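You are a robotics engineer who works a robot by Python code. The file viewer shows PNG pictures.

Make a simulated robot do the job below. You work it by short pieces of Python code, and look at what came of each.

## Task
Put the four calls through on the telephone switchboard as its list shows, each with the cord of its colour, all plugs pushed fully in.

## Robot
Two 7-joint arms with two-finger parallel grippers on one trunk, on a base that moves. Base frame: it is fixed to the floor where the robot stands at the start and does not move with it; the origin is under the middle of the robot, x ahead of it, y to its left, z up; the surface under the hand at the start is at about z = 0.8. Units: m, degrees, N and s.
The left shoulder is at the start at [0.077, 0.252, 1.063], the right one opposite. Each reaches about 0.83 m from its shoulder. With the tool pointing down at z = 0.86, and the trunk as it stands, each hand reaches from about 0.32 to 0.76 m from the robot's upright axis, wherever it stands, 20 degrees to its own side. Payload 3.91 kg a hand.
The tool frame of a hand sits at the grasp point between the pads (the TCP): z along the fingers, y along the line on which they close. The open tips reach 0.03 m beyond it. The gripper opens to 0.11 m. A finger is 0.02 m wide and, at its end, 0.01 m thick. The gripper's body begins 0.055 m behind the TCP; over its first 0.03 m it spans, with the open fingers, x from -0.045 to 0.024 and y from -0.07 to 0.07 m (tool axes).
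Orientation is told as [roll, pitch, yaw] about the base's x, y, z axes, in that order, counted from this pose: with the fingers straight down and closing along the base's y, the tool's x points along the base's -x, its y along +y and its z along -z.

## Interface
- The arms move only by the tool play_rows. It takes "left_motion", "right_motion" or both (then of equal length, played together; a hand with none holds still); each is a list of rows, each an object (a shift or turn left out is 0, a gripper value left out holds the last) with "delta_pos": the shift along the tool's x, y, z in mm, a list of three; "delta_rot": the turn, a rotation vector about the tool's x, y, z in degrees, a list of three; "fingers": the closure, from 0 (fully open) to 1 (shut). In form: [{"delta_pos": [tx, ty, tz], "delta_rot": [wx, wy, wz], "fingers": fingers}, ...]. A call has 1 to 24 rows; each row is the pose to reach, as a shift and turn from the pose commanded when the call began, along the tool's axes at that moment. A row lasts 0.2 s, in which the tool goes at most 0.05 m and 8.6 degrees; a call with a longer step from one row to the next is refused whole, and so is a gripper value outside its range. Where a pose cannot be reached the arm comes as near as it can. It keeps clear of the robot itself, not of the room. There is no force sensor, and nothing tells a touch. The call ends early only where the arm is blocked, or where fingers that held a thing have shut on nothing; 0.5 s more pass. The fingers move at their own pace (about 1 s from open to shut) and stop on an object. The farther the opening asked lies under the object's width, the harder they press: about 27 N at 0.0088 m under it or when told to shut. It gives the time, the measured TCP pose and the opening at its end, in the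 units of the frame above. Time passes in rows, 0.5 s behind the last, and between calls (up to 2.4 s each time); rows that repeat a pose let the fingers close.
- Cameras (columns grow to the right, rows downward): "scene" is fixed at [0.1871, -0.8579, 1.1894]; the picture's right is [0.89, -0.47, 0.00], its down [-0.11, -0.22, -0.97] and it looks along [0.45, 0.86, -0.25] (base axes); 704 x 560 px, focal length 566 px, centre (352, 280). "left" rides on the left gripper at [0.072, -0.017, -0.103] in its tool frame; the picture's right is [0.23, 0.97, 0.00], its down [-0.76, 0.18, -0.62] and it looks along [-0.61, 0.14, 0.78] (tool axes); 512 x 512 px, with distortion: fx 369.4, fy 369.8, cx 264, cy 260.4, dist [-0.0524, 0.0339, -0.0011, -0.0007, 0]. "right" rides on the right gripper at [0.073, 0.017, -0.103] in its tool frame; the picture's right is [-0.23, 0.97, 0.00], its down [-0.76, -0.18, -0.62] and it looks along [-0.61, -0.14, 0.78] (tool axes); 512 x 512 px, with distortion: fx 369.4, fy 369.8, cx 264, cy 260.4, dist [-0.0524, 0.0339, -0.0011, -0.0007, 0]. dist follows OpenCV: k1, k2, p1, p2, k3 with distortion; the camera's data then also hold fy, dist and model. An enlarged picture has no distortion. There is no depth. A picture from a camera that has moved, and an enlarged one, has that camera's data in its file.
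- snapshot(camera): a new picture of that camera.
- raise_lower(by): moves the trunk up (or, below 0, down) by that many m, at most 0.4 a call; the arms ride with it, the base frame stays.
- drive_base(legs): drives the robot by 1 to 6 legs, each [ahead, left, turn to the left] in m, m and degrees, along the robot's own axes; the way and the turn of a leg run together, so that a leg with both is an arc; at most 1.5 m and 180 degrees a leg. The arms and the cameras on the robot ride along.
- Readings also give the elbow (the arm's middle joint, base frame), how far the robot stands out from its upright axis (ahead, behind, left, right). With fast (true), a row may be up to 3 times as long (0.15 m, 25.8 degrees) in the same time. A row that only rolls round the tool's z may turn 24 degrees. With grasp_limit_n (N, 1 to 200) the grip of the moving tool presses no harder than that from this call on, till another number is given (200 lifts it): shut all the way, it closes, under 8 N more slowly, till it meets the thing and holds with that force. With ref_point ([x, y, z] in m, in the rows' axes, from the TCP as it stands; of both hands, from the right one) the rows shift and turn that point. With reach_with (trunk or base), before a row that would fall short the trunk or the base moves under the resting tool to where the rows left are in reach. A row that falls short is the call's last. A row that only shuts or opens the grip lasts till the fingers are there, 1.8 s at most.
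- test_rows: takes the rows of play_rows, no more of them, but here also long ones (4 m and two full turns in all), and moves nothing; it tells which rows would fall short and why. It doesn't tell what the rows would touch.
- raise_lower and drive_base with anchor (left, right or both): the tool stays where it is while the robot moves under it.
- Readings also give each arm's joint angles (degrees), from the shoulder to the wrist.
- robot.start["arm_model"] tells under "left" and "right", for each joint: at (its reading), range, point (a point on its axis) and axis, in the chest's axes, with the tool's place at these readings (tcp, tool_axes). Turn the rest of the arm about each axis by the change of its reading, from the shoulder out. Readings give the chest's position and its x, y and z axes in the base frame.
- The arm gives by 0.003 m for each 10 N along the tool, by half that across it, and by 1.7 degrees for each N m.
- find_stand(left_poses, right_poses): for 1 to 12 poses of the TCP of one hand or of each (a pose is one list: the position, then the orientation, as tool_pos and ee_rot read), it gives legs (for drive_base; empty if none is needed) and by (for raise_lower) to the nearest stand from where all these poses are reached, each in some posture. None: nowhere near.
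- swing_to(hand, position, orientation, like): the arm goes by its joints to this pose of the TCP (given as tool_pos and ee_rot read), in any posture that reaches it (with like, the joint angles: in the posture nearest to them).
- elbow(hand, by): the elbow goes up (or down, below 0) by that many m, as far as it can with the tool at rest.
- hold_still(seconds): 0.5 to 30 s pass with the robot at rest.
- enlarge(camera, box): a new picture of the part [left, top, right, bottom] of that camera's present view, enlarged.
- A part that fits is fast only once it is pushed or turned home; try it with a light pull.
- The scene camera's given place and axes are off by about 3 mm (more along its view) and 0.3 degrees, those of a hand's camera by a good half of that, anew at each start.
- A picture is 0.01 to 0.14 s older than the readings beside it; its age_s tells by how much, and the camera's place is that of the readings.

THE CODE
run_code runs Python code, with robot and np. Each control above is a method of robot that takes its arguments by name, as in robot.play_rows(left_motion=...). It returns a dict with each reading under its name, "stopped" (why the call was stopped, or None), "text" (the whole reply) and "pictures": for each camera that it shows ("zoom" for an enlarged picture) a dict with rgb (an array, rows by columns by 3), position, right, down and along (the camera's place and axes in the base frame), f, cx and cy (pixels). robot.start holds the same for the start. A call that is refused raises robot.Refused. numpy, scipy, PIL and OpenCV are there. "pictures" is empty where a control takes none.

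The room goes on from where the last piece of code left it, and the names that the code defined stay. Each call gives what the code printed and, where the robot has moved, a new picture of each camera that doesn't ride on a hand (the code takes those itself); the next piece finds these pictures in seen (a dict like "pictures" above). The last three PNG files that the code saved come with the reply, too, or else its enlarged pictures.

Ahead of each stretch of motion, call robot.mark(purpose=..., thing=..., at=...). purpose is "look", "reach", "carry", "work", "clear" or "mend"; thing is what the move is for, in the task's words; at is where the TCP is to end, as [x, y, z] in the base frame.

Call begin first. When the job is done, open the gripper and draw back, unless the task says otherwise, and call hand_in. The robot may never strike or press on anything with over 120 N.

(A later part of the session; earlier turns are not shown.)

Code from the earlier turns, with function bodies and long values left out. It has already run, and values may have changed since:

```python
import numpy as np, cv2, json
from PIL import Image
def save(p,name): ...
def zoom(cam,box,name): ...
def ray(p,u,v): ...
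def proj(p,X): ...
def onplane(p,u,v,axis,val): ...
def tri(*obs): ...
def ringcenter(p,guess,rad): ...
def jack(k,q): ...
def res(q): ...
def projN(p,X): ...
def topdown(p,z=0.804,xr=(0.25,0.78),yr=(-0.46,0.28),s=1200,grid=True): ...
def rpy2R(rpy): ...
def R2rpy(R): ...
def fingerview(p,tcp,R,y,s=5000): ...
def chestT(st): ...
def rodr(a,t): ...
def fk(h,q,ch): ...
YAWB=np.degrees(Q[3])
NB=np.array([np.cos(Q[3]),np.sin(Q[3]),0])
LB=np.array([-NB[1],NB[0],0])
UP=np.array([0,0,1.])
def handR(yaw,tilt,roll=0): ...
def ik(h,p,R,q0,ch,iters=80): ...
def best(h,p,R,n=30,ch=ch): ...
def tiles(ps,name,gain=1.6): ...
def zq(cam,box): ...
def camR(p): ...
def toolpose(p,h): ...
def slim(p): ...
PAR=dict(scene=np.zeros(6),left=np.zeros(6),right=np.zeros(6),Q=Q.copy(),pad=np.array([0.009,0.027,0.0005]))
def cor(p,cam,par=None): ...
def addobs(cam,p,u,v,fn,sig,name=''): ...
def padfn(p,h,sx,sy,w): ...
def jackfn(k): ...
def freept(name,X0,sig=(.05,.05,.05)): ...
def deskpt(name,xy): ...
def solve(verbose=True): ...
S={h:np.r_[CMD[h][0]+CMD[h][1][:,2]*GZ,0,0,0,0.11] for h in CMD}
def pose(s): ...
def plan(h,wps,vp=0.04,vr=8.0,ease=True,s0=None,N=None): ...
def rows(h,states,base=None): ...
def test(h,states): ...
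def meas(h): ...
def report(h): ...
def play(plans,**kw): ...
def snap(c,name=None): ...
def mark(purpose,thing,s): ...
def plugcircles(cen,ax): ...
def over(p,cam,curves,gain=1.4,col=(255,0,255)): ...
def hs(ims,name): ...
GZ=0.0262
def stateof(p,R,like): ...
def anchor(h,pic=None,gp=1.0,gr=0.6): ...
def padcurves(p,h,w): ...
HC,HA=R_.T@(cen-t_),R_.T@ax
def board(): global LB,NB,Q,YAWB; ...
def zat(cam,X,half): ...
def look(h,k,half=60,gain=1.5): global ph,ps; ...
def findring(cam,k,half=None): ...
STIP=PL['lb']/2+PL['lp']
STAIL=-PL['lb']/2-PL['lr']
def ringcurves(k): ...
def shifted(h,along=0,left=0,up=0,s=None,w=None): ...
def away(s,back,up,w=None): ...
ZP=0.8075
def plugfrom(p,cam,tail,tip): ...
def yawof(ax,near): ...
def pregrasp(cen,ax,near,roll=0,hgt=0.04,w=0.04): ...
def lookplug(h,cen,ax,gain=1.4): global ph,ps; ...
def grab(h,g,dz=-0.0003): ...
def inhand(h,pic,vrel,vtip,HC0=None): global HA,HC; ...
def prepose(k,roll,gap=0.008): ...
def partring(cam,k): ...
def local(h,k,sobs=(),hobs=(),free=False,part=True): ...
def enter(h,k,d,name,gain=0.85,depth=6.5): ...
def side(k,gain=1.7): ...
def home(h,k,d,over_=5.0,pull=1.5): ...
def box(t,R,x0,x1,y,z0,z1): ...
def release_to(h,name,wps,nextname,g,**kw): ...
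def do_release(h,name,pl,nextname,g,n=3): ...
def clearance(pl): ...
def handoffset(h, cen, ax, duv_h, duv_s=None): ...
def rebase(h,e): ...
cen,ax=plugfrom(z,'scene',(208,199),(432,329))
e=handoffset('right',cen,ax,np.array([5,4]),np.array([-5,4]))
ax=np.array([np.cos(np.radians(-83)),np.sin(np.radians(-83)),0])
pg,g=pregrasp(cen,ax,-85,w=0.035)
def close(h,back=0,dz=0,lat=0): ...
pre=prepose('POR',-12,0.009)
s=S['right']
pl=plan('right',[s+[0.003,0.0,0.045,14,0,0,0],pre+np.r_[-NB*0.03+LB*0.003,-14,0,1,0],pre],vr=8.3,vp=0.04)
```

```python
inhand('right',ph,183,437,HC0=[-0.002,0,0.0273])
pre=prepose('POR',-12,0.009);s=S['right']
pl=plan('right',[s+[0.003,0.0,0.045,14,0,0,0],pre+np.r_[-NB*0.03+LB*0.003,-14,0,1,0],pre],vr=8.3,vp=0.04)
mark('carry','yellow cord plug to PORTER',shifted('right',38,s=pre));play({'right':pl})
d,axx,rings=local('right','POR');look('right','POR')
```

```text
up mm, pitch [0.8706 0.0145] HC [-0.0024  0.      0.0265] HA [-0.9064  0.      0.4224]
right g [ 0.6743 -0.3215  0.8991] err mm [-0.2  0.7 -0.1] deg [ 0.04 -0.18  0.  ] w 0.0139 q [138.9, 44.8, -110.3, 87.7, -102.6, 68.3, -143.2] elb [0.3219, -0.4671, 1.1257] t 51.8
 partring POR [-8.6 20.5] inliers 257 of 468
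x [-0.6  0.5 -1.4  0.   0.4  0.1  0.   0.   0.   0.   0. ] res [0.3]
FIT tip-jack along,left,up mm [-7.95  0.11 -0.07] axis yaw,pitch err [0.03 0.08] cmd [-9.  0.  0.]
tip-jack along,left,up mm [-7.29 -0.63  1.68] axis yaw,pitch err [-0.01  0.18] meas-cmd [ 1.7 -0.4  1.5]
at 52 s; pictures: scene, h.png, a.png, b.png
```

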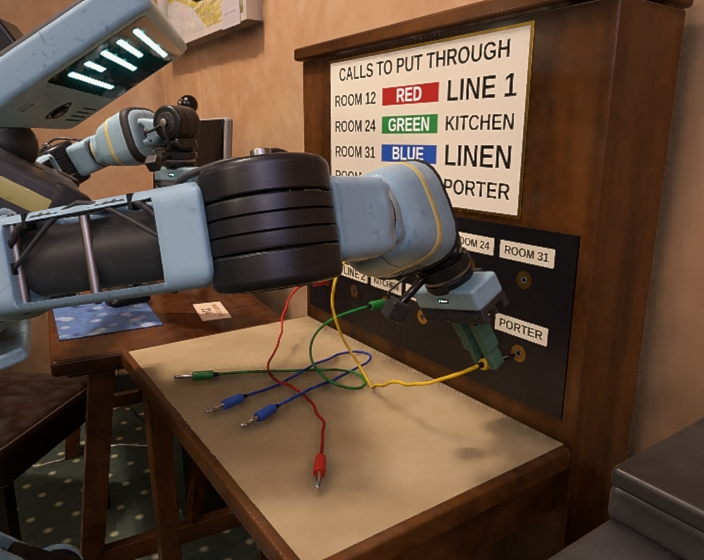

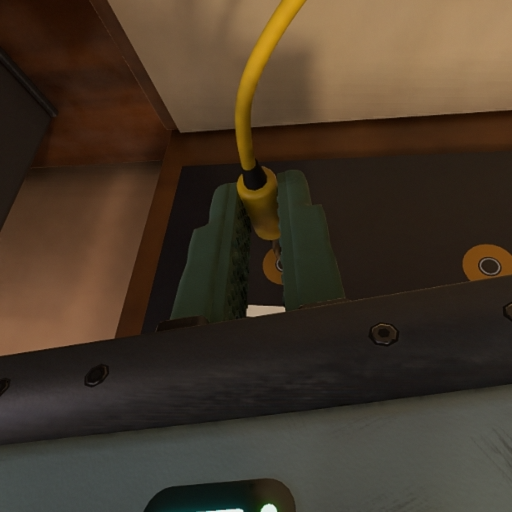

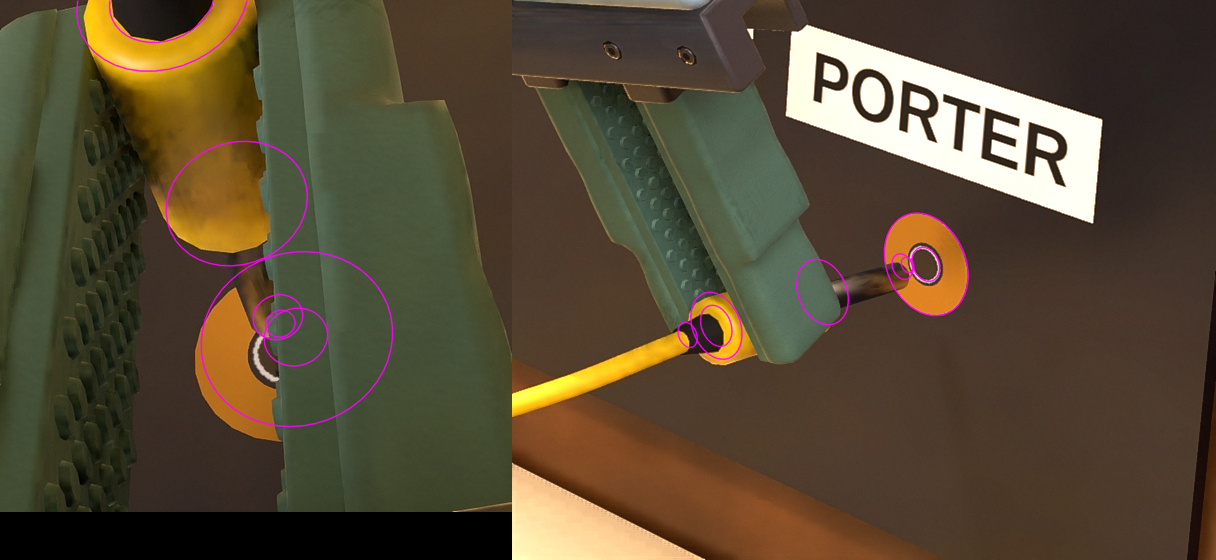

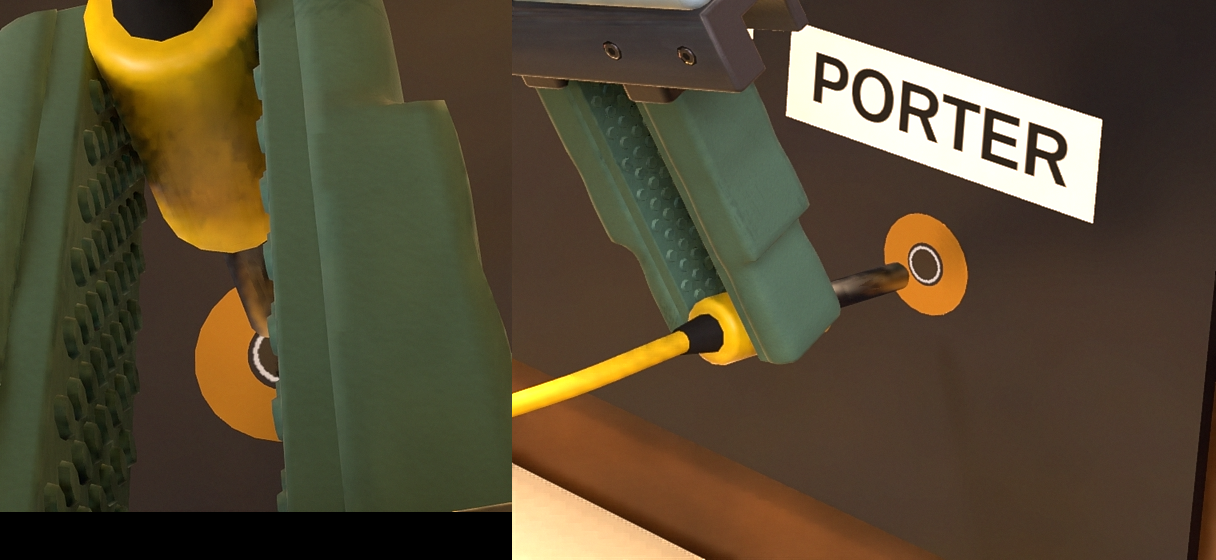

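```python
def home(h,k,d,over_=5.5,pull=1.5):
    a=29.3-d[0]
    play({h:np.array([shifted(h,x) for x in (a*0.35,a*0.75,a+over_*0.4,a+over_*0.9,a+over_)])});i1=side(k)
    play({h:np.array([shifted(h,-over_*0.7),shifted(h,-over_-pull)])});i2=side(k)
    Image.fromarray(np.hstack([i1,i2])).save('side.png')
d,axx,rings=local('right','POR',[(ps,(903-512,274),STIP),(ps,(685-512,341),STAIL)])
d=enter('right','POR',d,'push yellow plug into PORTER',gain=0.7);look('right','POR')
if d[0]>3.8 and np.hypot(d[1],d[2])<1.3:
    home('right','POR',d)
    pz=zq('scene',[160,270,450,500]);tiles([pz],'c.png',1.3)
```

```text
partring POR [-8.6 20.5] inliers 257 of 468
x [-0.2  0.4 -1.5 -0.   0.6  0.3  0.1 -0.   0.3  0.5 -0.2] res [0.2 0.7 0.5]
FIT tip-jack along,left,up mm [-7.51 -0.01 -0.59] axis yaw,pitch err [ 0.08 -0.2 ] cmd [-9.  0.  0.]
right g [ 0.6883 -0.3204  0.8997] err mm [-0.   0.2  0. ] deg [-0.07 -0.1  -0.34] w 0.0139 q [138.0, 42.6, -109.7, 83.7, -101.8, 67.9, -145.0] elb [0.3343, -0.4561, 1.1245] t 53.0
 partring POR [21.5 13. ] inliers 276 of 852
x [-0.5 -1.5 -0.7 -0.1  0.2 -0.3  0.   0.   0.   0.   0. ] res [0.3]
FIT tip-jack along,left,up mm [ 6.25  0.1  -0.07] axis yaw,pitch err [-0.19  0.09] cmd [5.  0.  0.4]
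tip-jack along,left,up mm [7.05 1.92 0.77] axis yaw,pitch err [-0.12  0.13] meas-cmd [1.7 2.3 0.2]
right g [ 0.71   -0.3168  0.9014] err mm [-6.5  0.3  1.8] deg [ 0.02  0.33 -0.35] w 0.0139 q [136.1, 38.1, -108.6, 74.9, -99.6, 67.6, -149.5] elb [0.3473, -0.4363, 1.12] t 54.2
right g [ 0.7117 -0.3181  0.9015] err mm [ 1.9 -0.2  1.8] deg [-0.03 -0.3  -0.24] w 0.0139 q [136.4, 39.1, -108.7, 76.9, -100.8, 67.2, -148.1] elb [0.3463, -0.4396, 1.1205] t 54.8
at 55 s; pictures: scene, b.png, side.png, c.png
```

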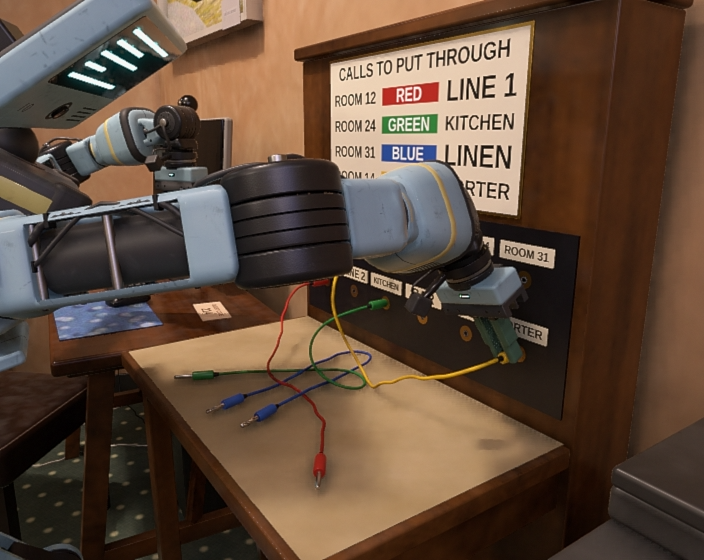

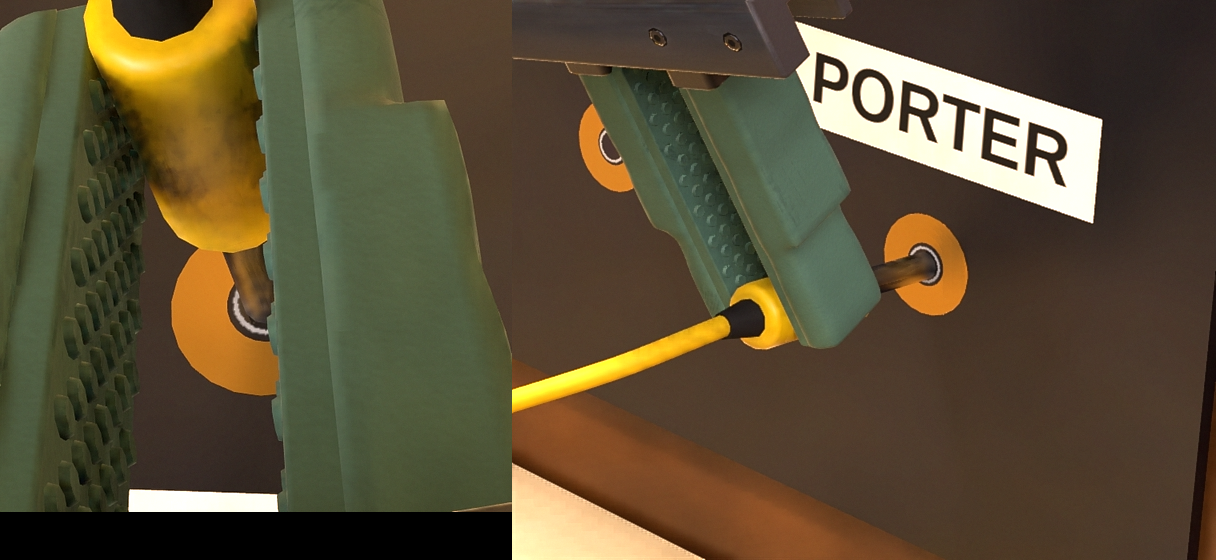

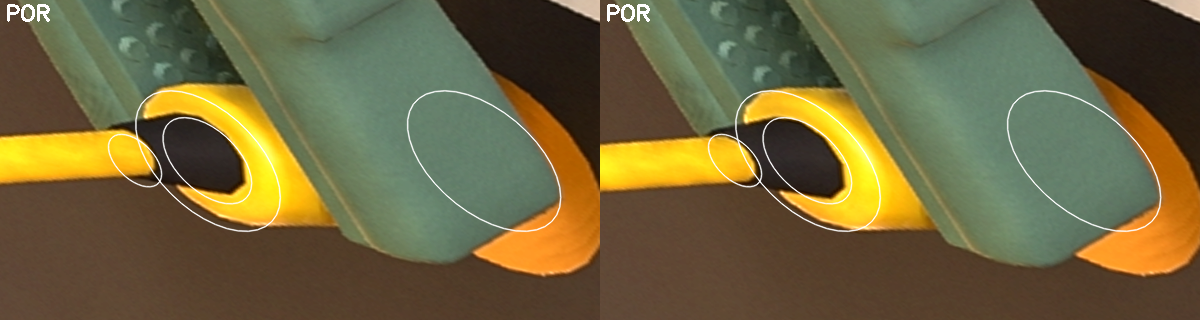

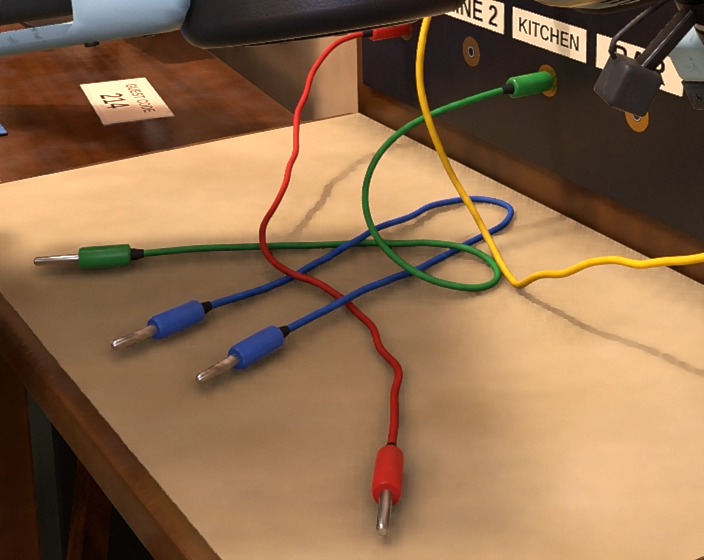

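```python
print('yellow low',onplane(cor(pz,'scene'),517,285,2,0.803))
z=zq('scene',[172,350,290,444]);tiles([z],'a.png',1.5)
Image.fromarray(topdown(cor(pz,'scene'))).save('top.png')
```

```text
yellow low [ 0.6028 -0.1357  0.803 ]
at 55 s; pictures: a.png, top.png
```

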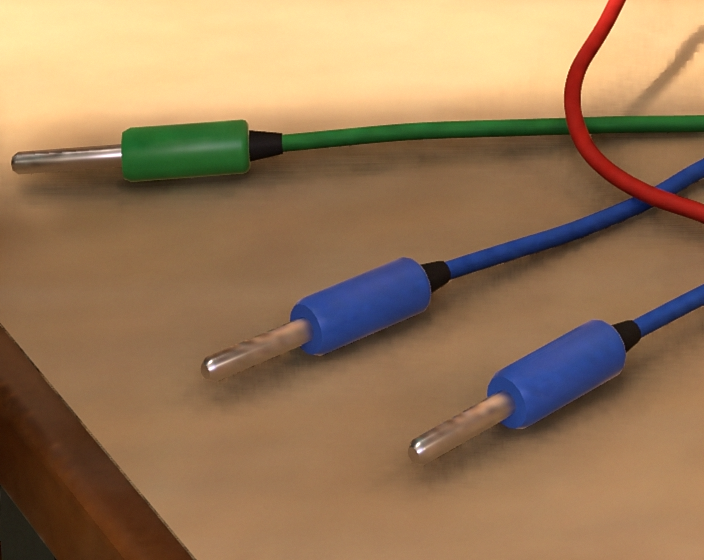

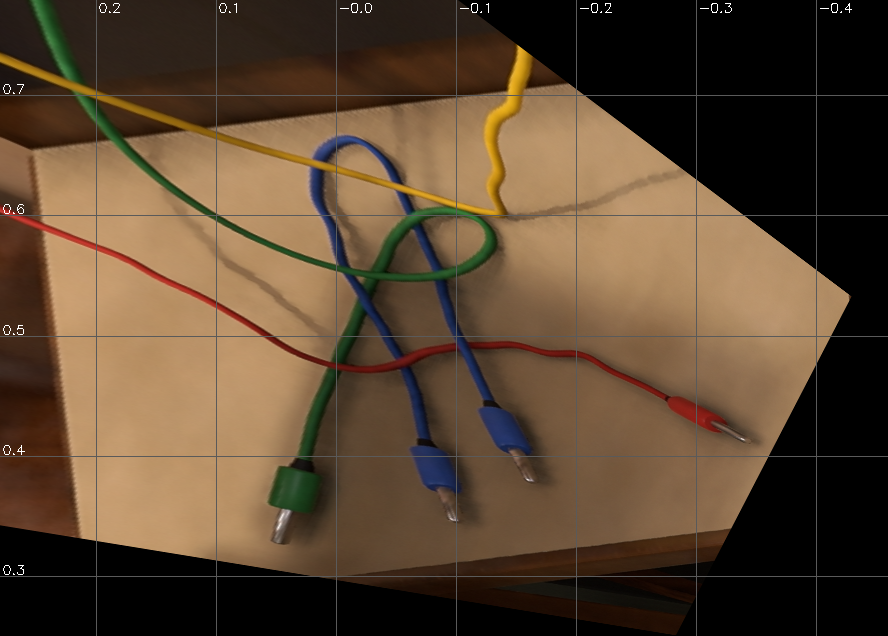

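```python
cen,ax=plugfrom(z,'scene',(637,329),(413,455))
pg,g=pregrasp(cen,ax,-160,w=0.036)
pl,ok=release_to('right','',[[0.57,-0.305,0.975,-35,20,-7,0.034],[0.465,-0.21,0.93,-110,20,-1,0.036],pg],'',g,vp=0.046,vr=8.3)
if ok:
    do_release('right','yellow cord plug in PORTER',pl,'blue cord plug',g)
    lookplug('right',cen,ax)
    Image.fromarray(np.hstack([side('POR'),side('R14')])).save('side.png')
```

```text
len 0.0765 cen [ 0.4191 -0.1482  0.8075] yaw -152.0
[[   0.7112   -0.3177    0.8996    7.0575   25.      -12.        0.032 ]
 [   0.7013   -0.3144    0.9221    7.0575   25.      -12.        0.032 ]
 [   0.6687   -0.31      0.9506    4.6733   24.5861  -11.6932    0.0321]
 [   0.6411   -0.3087    0.9616   -3.0447   23.334   -10.7158    0.0325]
 [   0.6208   -0.3081    0.9675  -10.8193   22.1941   -9.753     0.0329]
 [   0.6031   -0.3074    0.9714  -18.6558   21.1937   -8.809     0.0333]
 [   0.5866   -0.3066    0.9739  -26.5643   20.4014   -7.8953    0.0337]
 [   0.5708   -0.3051    0.975   -34.5697   20.0015   -7.0423    0.034 ]
 [   0.5557   -0.3015    0.9744  -42.6424   20.       -6.2484    0.0343]
 [   0.5417   -0.2952    0.9724  -50.7168   20.       -5.4524    0.0346]
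 [   0.5288   -0.2866    0.9692  -58.7924   20.       -4.6695    0.0349]
 [   0.5169   -0.2762    0.965   -66.8708   20.       -3.9151    0.0351]
 [   0.5058   -0.2645    0.9598  -74.953    20.       -3.204     0.0354]
 [   0.4955   -0.252     0.9539  -83.0402   20.       -2.5512    0.0356]
 [   0.4857   -0.2391    0.9473  -91.133    20.       -1.9723    0.0358]
 [   0.4766   -0.2262    0.9401  -99.2317   20.       -1.483     0.0359]
 [   0.4678   -0.2139    0.9326 -107.3361   20.       -1.0998    0.036 ]
 [   0.4594   -0.2021    0.9237 -115.4444   20.1304   -0.8122    0.036 ]
 [   0.4516   -0.1898    0.9111 -123.5365   20.7426   -0.5489    0.036 ]
 [   0.4444   -0.1771    0.8954 -131.5934   21.729    -0.3201    0.036 ]
 [   0.4378   -0.1639    0.8775 -139.617    22.9509   -0.1415    0.036 ]
 [   0.4318   -0.1505    0.8583 -147.6227   24.2752   -0.0285    0.036 ]
 [   0.4288   -0.143     0.8475 -152.0259   25.        0.        0.036 ]]
23 every row is in reach
right g [ 0.6686 -0.3111  0.951 ] err mm [-0.1 -1.2  0.4] deg [ 0.12 -0.04  0.28] w 0.0316 q [143.9, 43.1, -108.9, 86.9, -98.3, 74.1, -142.6] elb [0.3236, -0.4615, 1.15] t 55.8
right g [ 0.431  -0.1437  0.8467] err mm [ 2.2 -0.7 -0.8] deg [-0.08 -0.04 -0.23] w 0.0349 q [138.8, 24.0, -115.1, 99.2, -60.8, 89.4, 38.9] elb [0.384, -0.3619, 1.1404] t 60.2
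in hand [ 0.0057 -0.0008  0.0659] [-0.9059  0.0027  0.4234] meas-cmd [ 0.9 -0.3 -1.6]
at 60 s; pictures: scene, h.png, a.png, side.png
```

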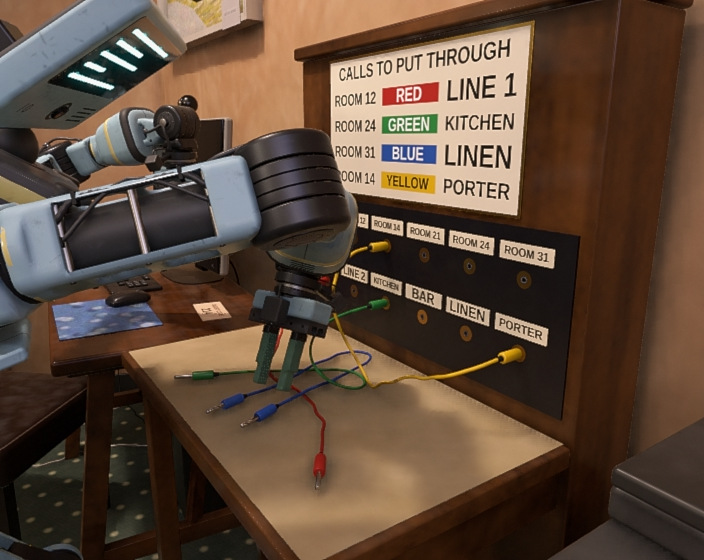

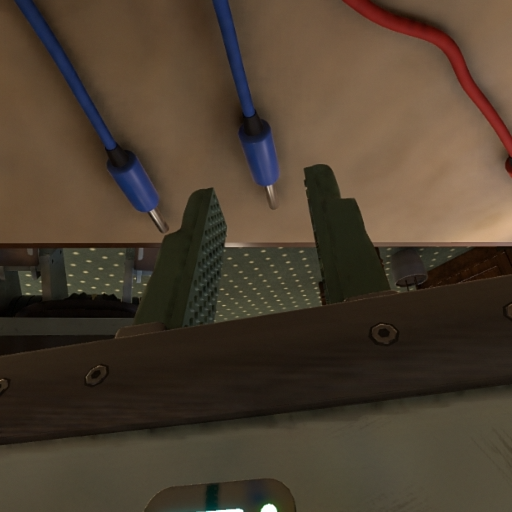

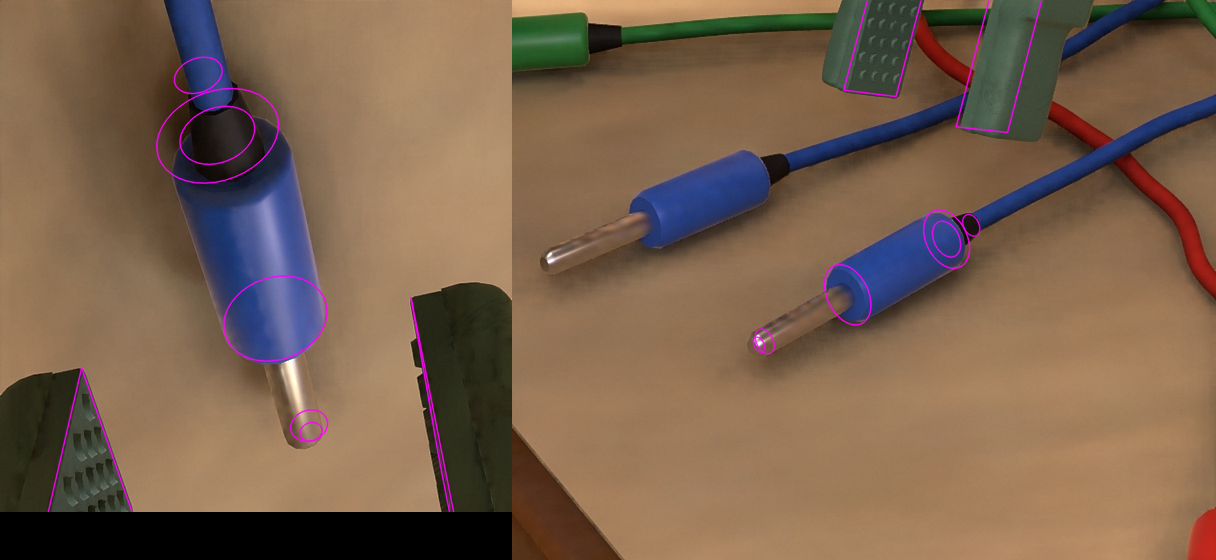

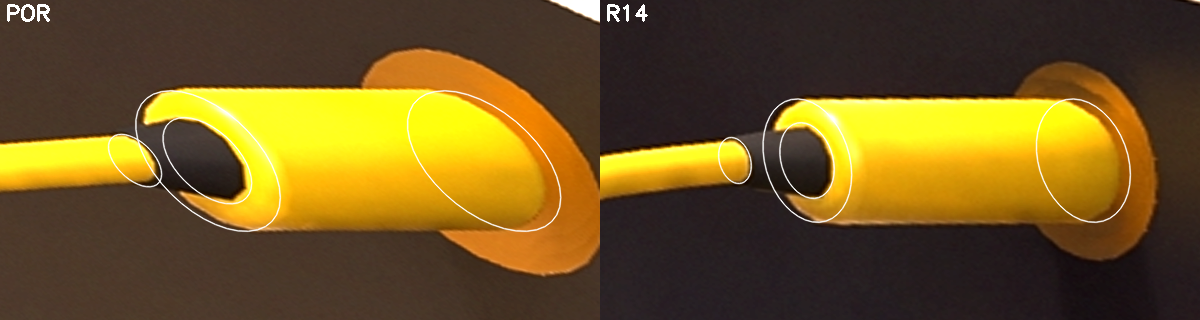

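```python
def plugtri(h,tail_h,tip_h,tail_s,tip_s):
    e,r1=tri((cor(ph,h),*tail_h),(cor(ps,'scene'),tail_s[0]-512,tail_s[1]));t,r2=tri((cor(ph,h),*tip_h),(cor(ps,'scene'),tip_s[0]-512,tip_s[1]))
    ax=(t-e)/np.linalg.norm(t-e);cen=0.5*(e-ax*STAIL)+0.5*(t-ax*STIP)
    print(e,t,r1,r2,'len',round(np.linalg.norm(t-e),4),'cen',cen,'yaw',round(np.degrees(np.arctan2(ax[1],ax[0])),1),'pitch',round(np.degrees(ax[2]),1))
    a=ax*[1,1,0];return np.r_[cen[:2],ZP],a/np.linalg.norm(a)
cen,ax=plugtri('right',(211,95),(303,438),(973,224),(753,346))
rebase('right',np.array([0.0007,-0.0002,-0.0005]))
pg,g=pregrasp(cen,ax,-160,w=0.035)
grab('right',g,dz=-0.0003);lookplug('right',cen,ax)
```

```text
[ 0.4416 -0.1378  0.809 ] [ 0.3767 -0.1693  0.8074] [np.float64(0.56), np.float64(0.56)] [np.float64(0.42), np.float64(0.42)] len 0.0722 cen [ 0.4182 -0.1492  0.8084] yaw -154.1 pitch -1.3
right g [ 0.4187 -0.1485  0.8079] err mm [-2.1 -0.6  0.7] deg [-0.13  0.05  0.05] w 0.0136 q [136.0, 24.6, -118.2, 101.3, -63.5, 84.4, 41.1] elb [0.3848, -0.3667, 1.1252] t 61.7
in hand [-0.001   0.0003  0.0255] [-0.9062 -0.0016  0.4228] meas-cmd [-2.3 -0.7 -0.8]
at 62 s; pictures: scene, h.png, a.png
```

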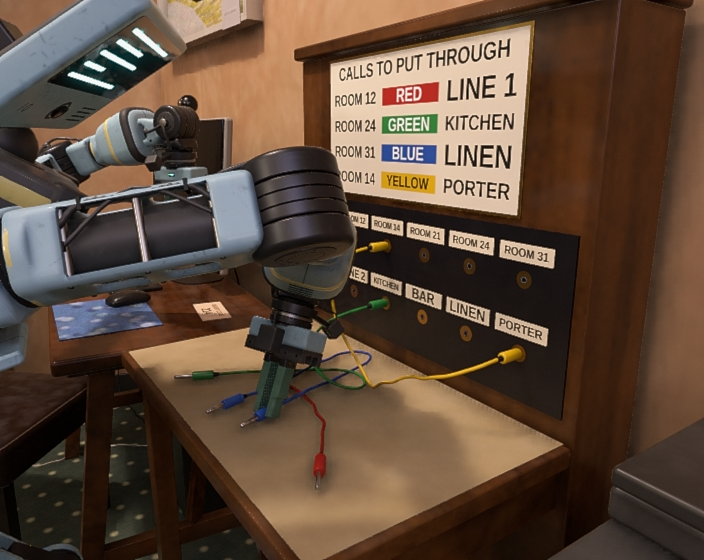

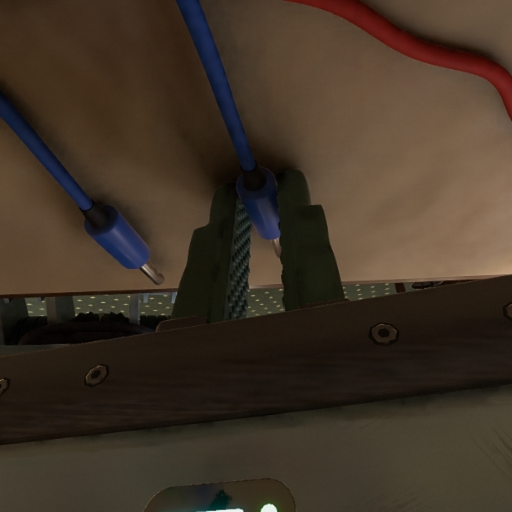

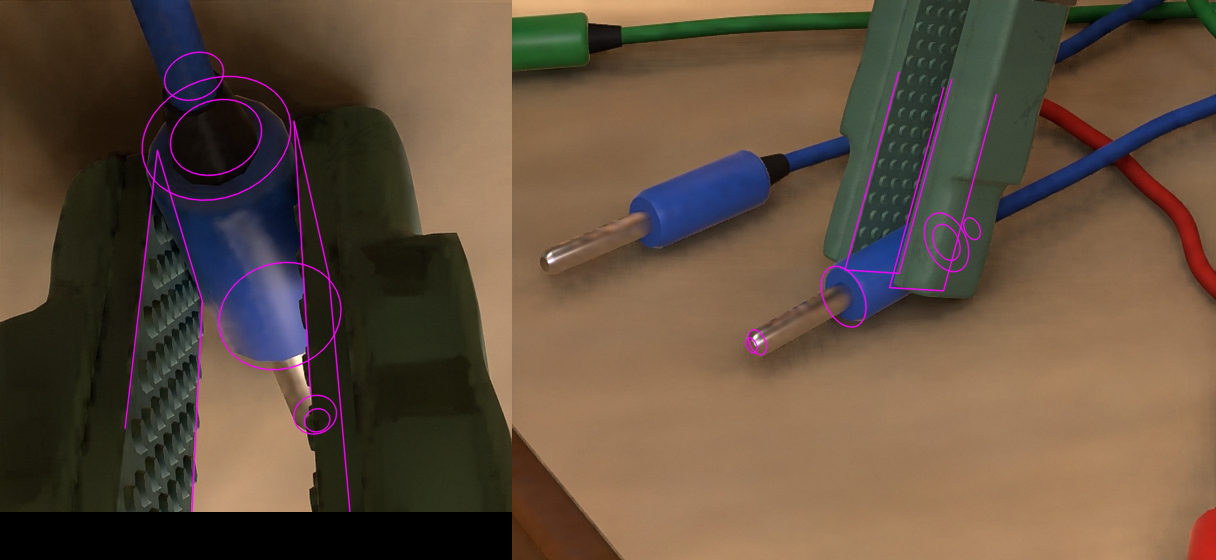

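```python
def prepose(k,roll,gap=0.008):
    tl=np.degrees(np.arctan2(HA[2],-HA[0]))
    R=handR(YAWB,tl,roll);tip=R@(HC+HA*STIP-np.array([0,0,GZ]))
    return np.r_[jack(k,PAR['Q'])-NB*gap-tip,YAWB,tl,roll,0]
inhand('right',ph,185,433,HC0=[-0.0008,0,0.0258])
rebase('right',np.array([-0.0007,0,0]))
pre=prepose('LIN',-5,0.009);s=S['right']
pl=plan('right',[s+[0.008,-0.002,0.05,12,-2,0,0],[0.495,-0.2,0.925,-80,20,-1,0],pre+np.r_[-NB*0.05+UP*0.012,-16,-1,1,0],pre],vr=8.3,vp=0.04)
print(pl,clearance(pl));r=test('right',np.vstack([pl,shifted('right',45,s=pre)]))
if 'every row' in r['text']:
    mark('carry','blue cord plug to LINEN',shifted('right',38,s=pre));play({'right':pl})
    d,axx,rings=local('right','LIN');look('right','LIN')
```

```text
up mm, pitch [ 1.1137 -1.1612] HC [-0.0013  0.      0.0248] HA [-0.8976  0.      0.4409]
[[   0.4228   -0.1483    0.8282 -149.7914   24.1654    0.        0.    ]
 [   0.4284   -0.1499    0.8578 -141.8188   22.9755   -0.        0.    ]
 [   0.4351   -0.1533    0.873  -133.7805   22.3179   -0.0271    0.    ]
 [   0.4425   -0.1589    0.8866 -125.7369   21.725    -0.0993    0.    ]
 [   0.4505   -0.166     0.8983 -117.6879   21.205    -0.2088    0.    ]
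 [   0.4591   -0.174     0.9081 -109.6338   20.7664   -0.3483    0.    ]
 [   0.4683   -0.1822    0.9159 -101.5753   20.4179   -0.5104    0.    ]
 [   0.4779   -0.19      0.9213  -93.5134   20.1686   -0.6879    0.    ]
 [   0.488    -0.1965    0.9244  -85.4498   20.0282   -0.8736    0.    ]
 [   0.4984   -0.2014    0.925   -77.3868   20.0142   -1.063     0.    ]
 [   0.5092   -0.206     0.9246  -69.3322   20.2232   -1.2889    0.    ]
 [   0.5203   -0.2105    0.9238  -61.2931   20.6429   -1.5579    0.    ]
 [   0.5319   -0.2149    0.9226  -53.2722   21.2239   -1.8643    0.    ]
 [   0.5443   -0.219     0.921   -45.2686   21.917    -2.2027    0.    ]
 [   0.5576   -0.2226    0.9191  -37.2788   22.6738   -2.5676    0.    ]
 [   0.5719   -0.2255    0.9169  -29.2971   23.4464   -2.9538    0.    ]
 [   0.5874   -0.2277    0.9145  -21.3168   24.1873   -3.3562    0.    ]
 [   0.6043   -0.2288    0.9117  -13.3305   24.849    -3.77      0.    ]
 [   0.6236   -0.2286    0.9083   -5.3333   25.3959   -4.2017    0.    ]
 [   0.649    -0.2252    0.902     2.6619   25.894    -4.7079    0.    ]
 [   0.6639   -0.2229    0.8981    7.0575   26.1612   -5.        0.    ]] [0.134 0.134 0.136 0.14  0.146 0.153 0.161 0.167 0.165 0.16  0.151 0.144
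 0.137 0.131 0.125 0.119 0.113 0.103 0.087 0.066 0.053]
22 every row is in reach
right g [ 0.665  -0.2211  0.8981] err mm [ 1.1  1.8 -0. ] deg [-0.02 -0.05 -0.12] w 0.0135 q [138.4, 37.4, -108.9, 90.7, -100.4, 66.3, -131.3] elb [0.3498, -0.433, 1.1307] t 66.4
 partring LIN [ 7.9 13.2] inliers 276 of 502
x [-0.4 -0.5 -0.9 -0.1  0.2 -0.1  0.   0.   0.   0.   0. ] res [0.2]
FIT tip-jack along,left,up mm [-5.99  0.08 -1.7 ] axis yaw,pitch err [-0.22  0.03] cmd [-9.  0.  0.]
tip-jack along,left,up mm [-5.42  0.66 -0.6 ] axis yaw,pitch err [-0.2   0.09] meas-cmd [ 3.4  1.3 -0.7]
at 67 s; pictures: scene, h.png, a.png, b.png
```

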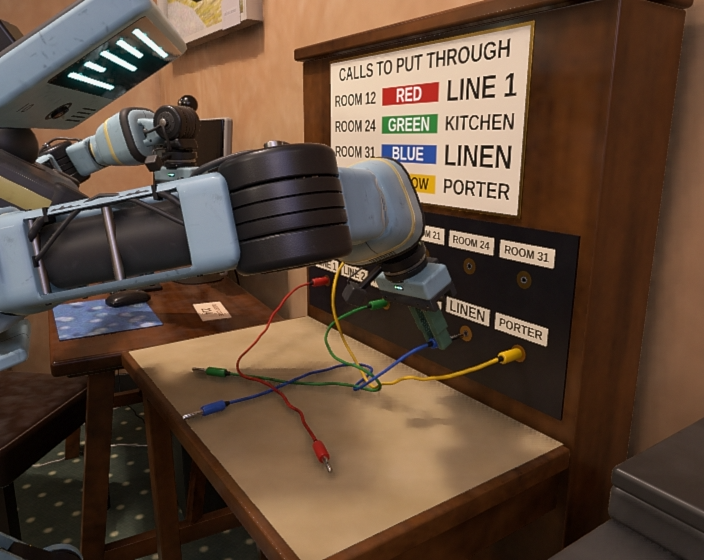

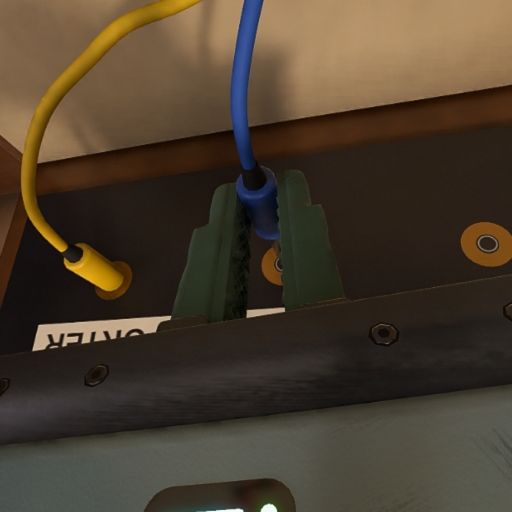

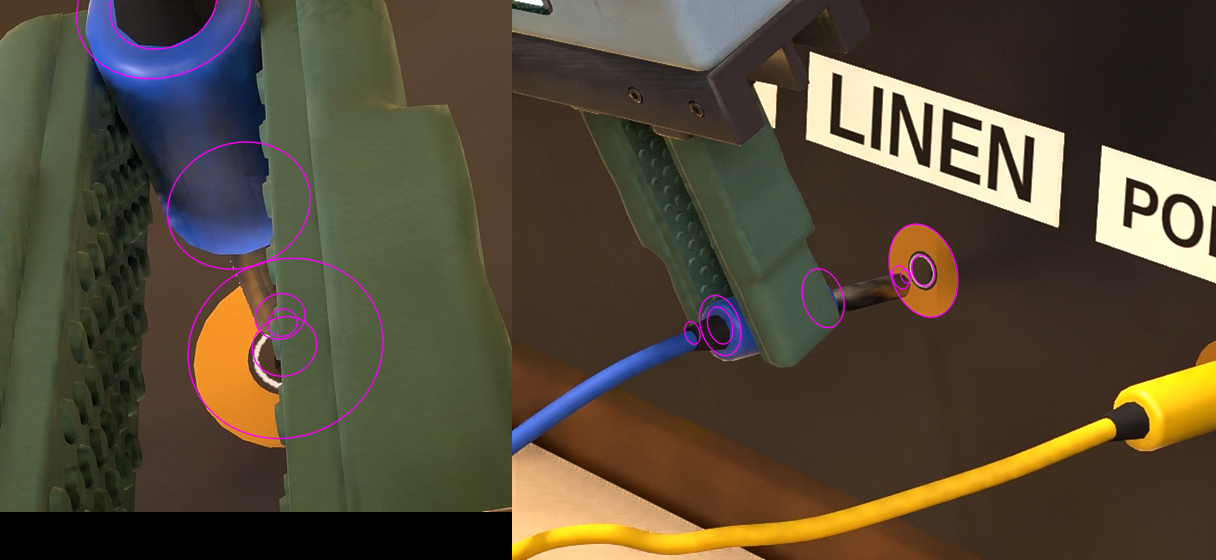

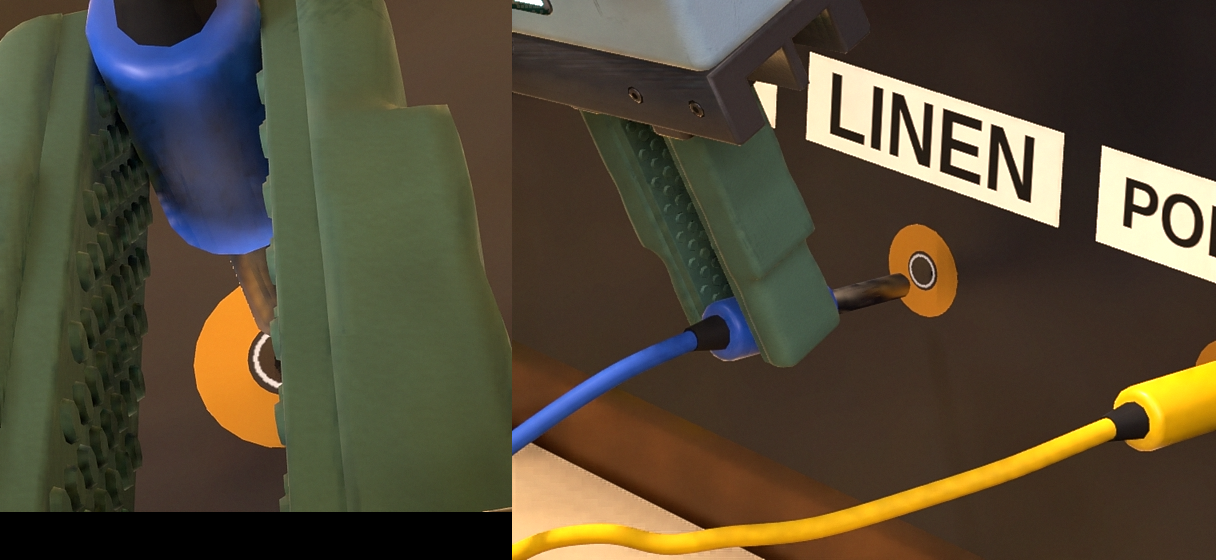

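```python
d,axx,rings=local('right','LIN',[(ps,(903-512,283),STIP),(ps,(692-512,338),STAIL)])
d=enter('right','LIN',d,'push blue plug into LINEN',gain=0.85);look('right','LIN')
if d[0]>3.8 and np.hypot(d[1],d[2])<1.3:
    home('right','LIN',d)
    pz=zq('scene',[160,270,450,500]);tiles([pz],'c.png',1.3);Image.fromarray(topdown(cor(pz,'scene'))).save('top.png')
```

```text
partring LIN [ 7.9 13.2] inliers 277 of 503
x [-0.5 -0.6 -0.8 -0.1  0.3  0.2  0.4  0.1  0.3  0.5 -0.4] res [0.2 1.  0.6]
FIT tip-jack along,left,up mm [-6.24  0.17 -2.03] axis yaw,pitch err [-0.07 -0.18] cmd [-9.  0.  0.]
right g [ 0.6763 -0.2216  0.8992] err mm [-0.3 -0.1 -0.7] deg [-0.02 -0.05 -0.22] w 0.0135 q [138.4, 35.6, -109.6, 87.1, -98.9, 65.4, -133.2] elb [0.3533, -0.4237, 1.1341] t 68.4
 partring LIN [-2.  16.5] inliers 261 of 501
x [-0.5  0.2 -1.  -0.   0.2  0.   0.   0.   0.   0.   0. ] res [0.2]
FIT tip-jack along,left,up mm [5.   0.02 1.21] axis yaw,pitch err [-0.2  -0.01] cmd [ 3.7 -0.1  1.7]
tip-jack along,left,up mm [ 5.59 -0.29  2.47] axis yaw,pitch err [-0.21  0.05] meas-cmd [1.8 0.3 0.7]
right g [ 0.7002 -0.2176  0.8991] err mm [-5.6  0.4 -0.6] deg [-0.24  0.72 -0.47] w 0.0135 q [136.6, 31.6, -108.5, 78.7, -96.6, 65.6, -137.9] elb [0.3652, -0.4001, 1.1293] t 69.7
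right g [ 0.7002 -0.2177  0.899 ] err mm [ 1.   1.  -0.9] deg [-0.11 -0.06 -0.17] w 0.0135 q [136.8, 32.5, -108.6, 80.3, -97.7, 64.9, -136.9] elb [0.3677, -0.406, 1.1297] t 70.4
at 70 s; pictures: scene, side.png, c.png, top.png
```

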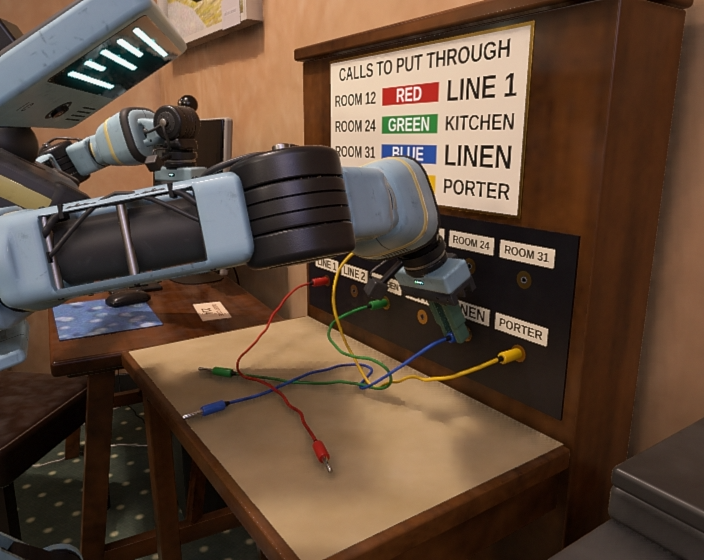

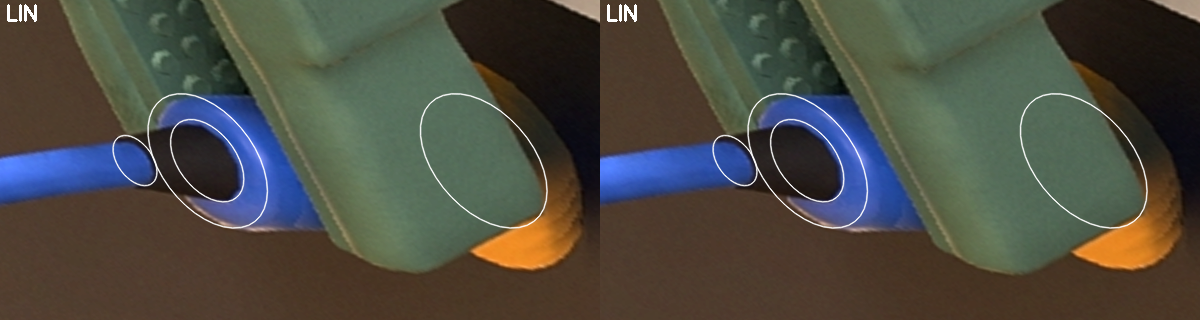

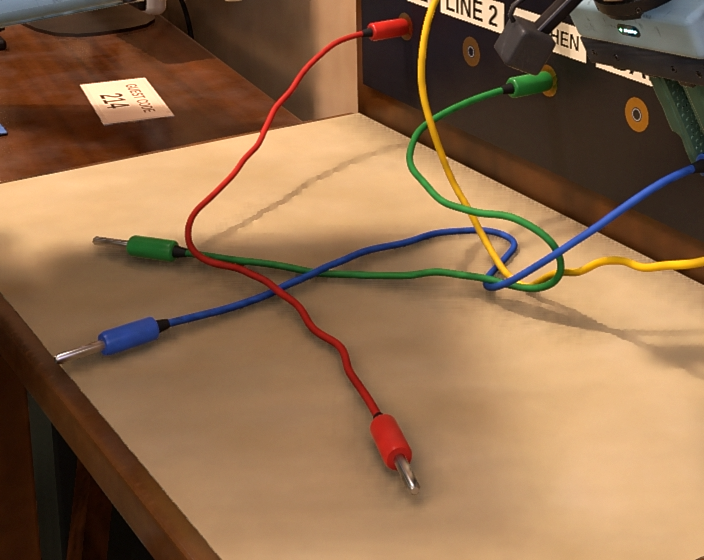

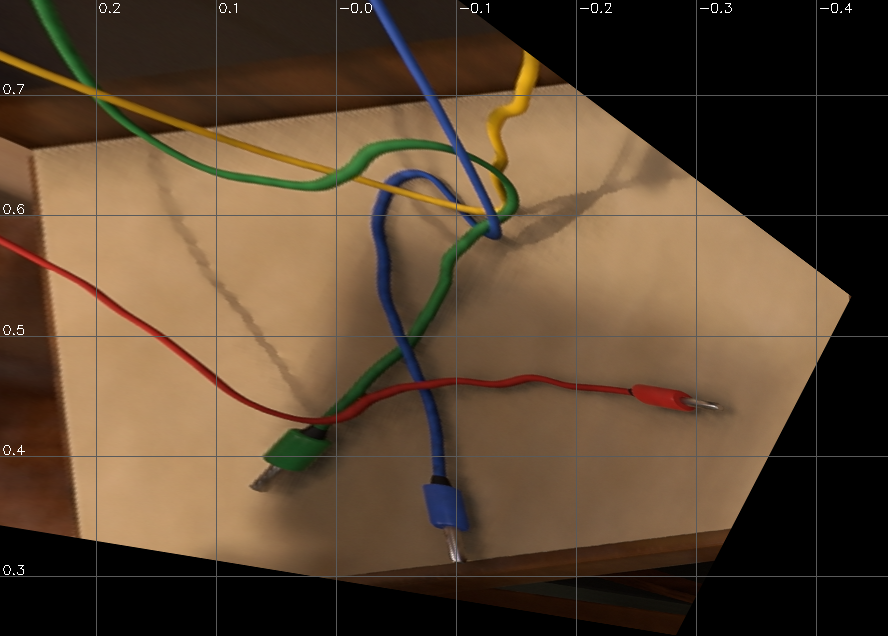

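```python
cen,ax=plugfrom(pz,'scene',(378,415),(414,487))
pg,g=pregrasp(cen,ax,-100,w=0.036)
pl,ok=release_to('right','',[[0.56,-0.24,0.965,-35,22,-3,0.034],pg+np.r_[0.02,0.004,0.05,18,0,0,0],pg],'',g,vp=0.046,vr=8.3)
if ok:
    do_release('right','blue cord plug in LINEN',pl,'red cord second plug',g)
    lookplug('right',cen,ax)
    Image.fromarray(np.hstack([side('POR'),side('LIN')])).save('side.png')
```

```text
len 0.0711 cen [ 0.4472 -0.277   0.8075] yaw -99.6
[[  0.7007  -0.2185   0.8998   7.0575  26.1612  -5.       0.032 ]
 [  0.6917  -0.2178   0.9217   7.0575  26.1612  -5.       0.032 ]
 [  0.6606  -0.2187   0.948    4.8751  25.8466  -4.9032   0.0321]
 [  0.634   -0.2228   0.9559  -2.729   24.8195  -4.5609   0.0325]
 [  0.6145  -0.227    0.96   -10.3572  23.8847  -4.2108   0.0328]
 [  0.5971  -0.2311   0.9626 -18.0112  23.0613  -3.8515   0.0332]
 [  0.5805  -0.2352   0.9642 -25.695   22.3977  -3.4793   0.0336]
 [  0.5636  -0.2392   0.965  -33.4167  22.016   -3.0852   0.0339]
 [  0.5458  -0.2432   0.9632 -41.1683  22.1447  -2.6027   0.0343]
 [  0.5285  -0.2474   0.9563 -48.9104  22.6448  -1.9836   0.0347]
 [  0.5123  -0.2515   0.9456 -56.6342  23.3418  -1.3215   0.0352]
 [  0.4972  -0.2554   0.9321 -64.352   24.0722  -0.7098   0.0356]
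 [  0.4835  -0.2588   0.9169 -72.0825  24.6751  -0.2408   0.0359]
 [  0.4715  -0.2617   0.9011 -79.8359  24.987   -0.0094   0.036 ]
 [  0.4614  -0.2638   0.8835 -87.5994  25.       0.       0.036 ]
 [  0.453   -0.2655   0.8609 -95.363   25.       0.       0.036 ]
 [  0.449   -0.2662   0.8475 -99.633   25.       0.       0.036 ]]
17 every row is in reach
right g [ 0.6587 -0.2193  0.9496] err mm [-1.9 -0.7  1.6] deg [ 0.06 -0.15 -0.03] w 0.0324 q [142.9, 37.0, -106.9, 90.3, -96.2, 71.5, -131.3] elb [0.342, -0.4283, 1.1553] t 71.4
right g [ 0.4473 -0.2671  0.8475] err mm [-1.8 -0.7 -0. ] deg [-0.41 -0.02  0.18] w 0.0354 q [143.8, 38.3, -119.6, 115.3, -85.0, 93.9, -8.9] elb [0.341, -0.4411, 1.152] t 74.8
in hand [0.0089 0.0012 0.0675] [-0.9036 -0.0022  0.4283] meas-cmd [-1.6 -1.   1. ]
at 75 s; pictures: scene, h.png, a.png, side.png
```

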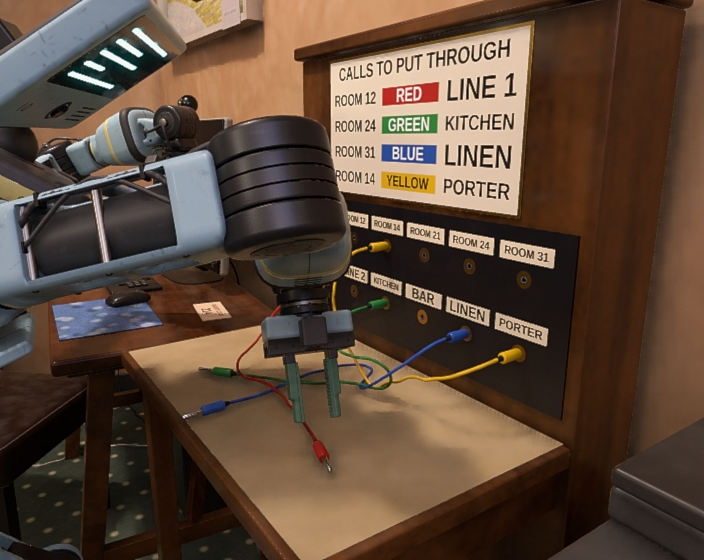

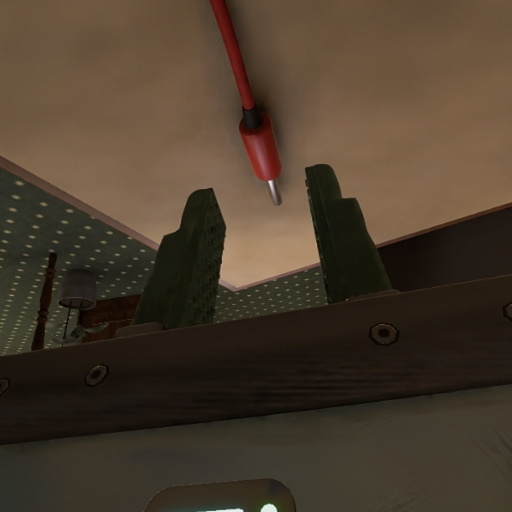

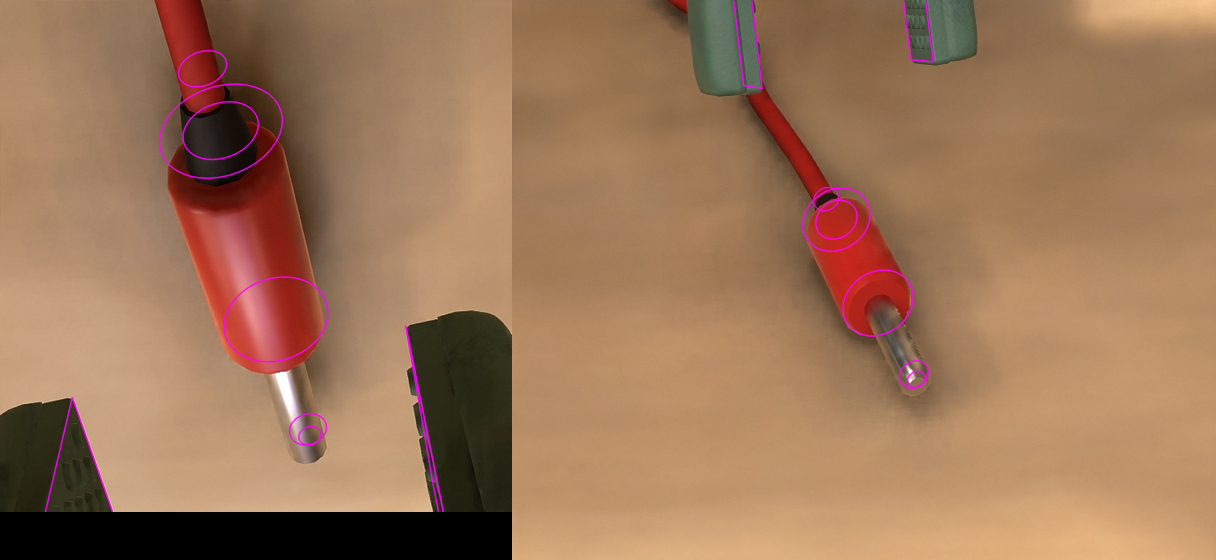

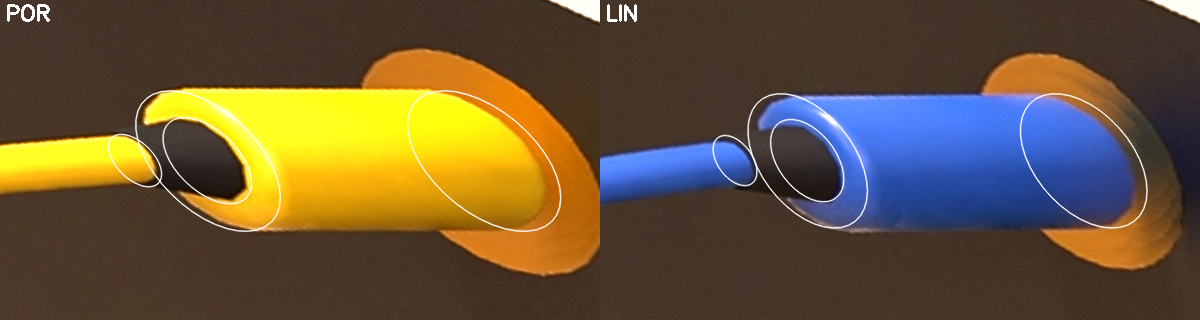

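```python
cen,ax=plugtri('right',(205,99),(309,452),(826,204),(914,386))
rebase('right',np.array([-0.0008,-0.0008,0.0002]))
pg,g=pregrasp(cen,ax,-100,w=0.035)
grab('right',g,dz=-0.0003);lookplug('right',cen,ax)
```

```text
[ 0.4503 -0.2545  0.8083] [ 0.4379 -0.3258  0.8082] [np.float64(0.12), np.float64(0.12)] [np.float64(0.29), np.float64(0.29)] len 0.0724 cen [ 0.4458 -0.2803  0.8083] yaw -99.9 pitch -0.0
right g [ 0.4459 -0.2752  0.808 ] err mm [-0.4  2.2  0.8] deg [-0.31 -0.04 -0.07] w 0.0136 q [139.4, 38.9, -121.8, 115.0, -89.9, 90.8, -7.8] elb [0.3462, -0.4395, 1.127] t 76.4
in hand [-0.0031 -0.0006  0.0278] [-0.9035  0.0016  0.4286] meas-cmd [0.7 0.6 0.3]
at 76 s; pictures: scene, h.png, a.png
```

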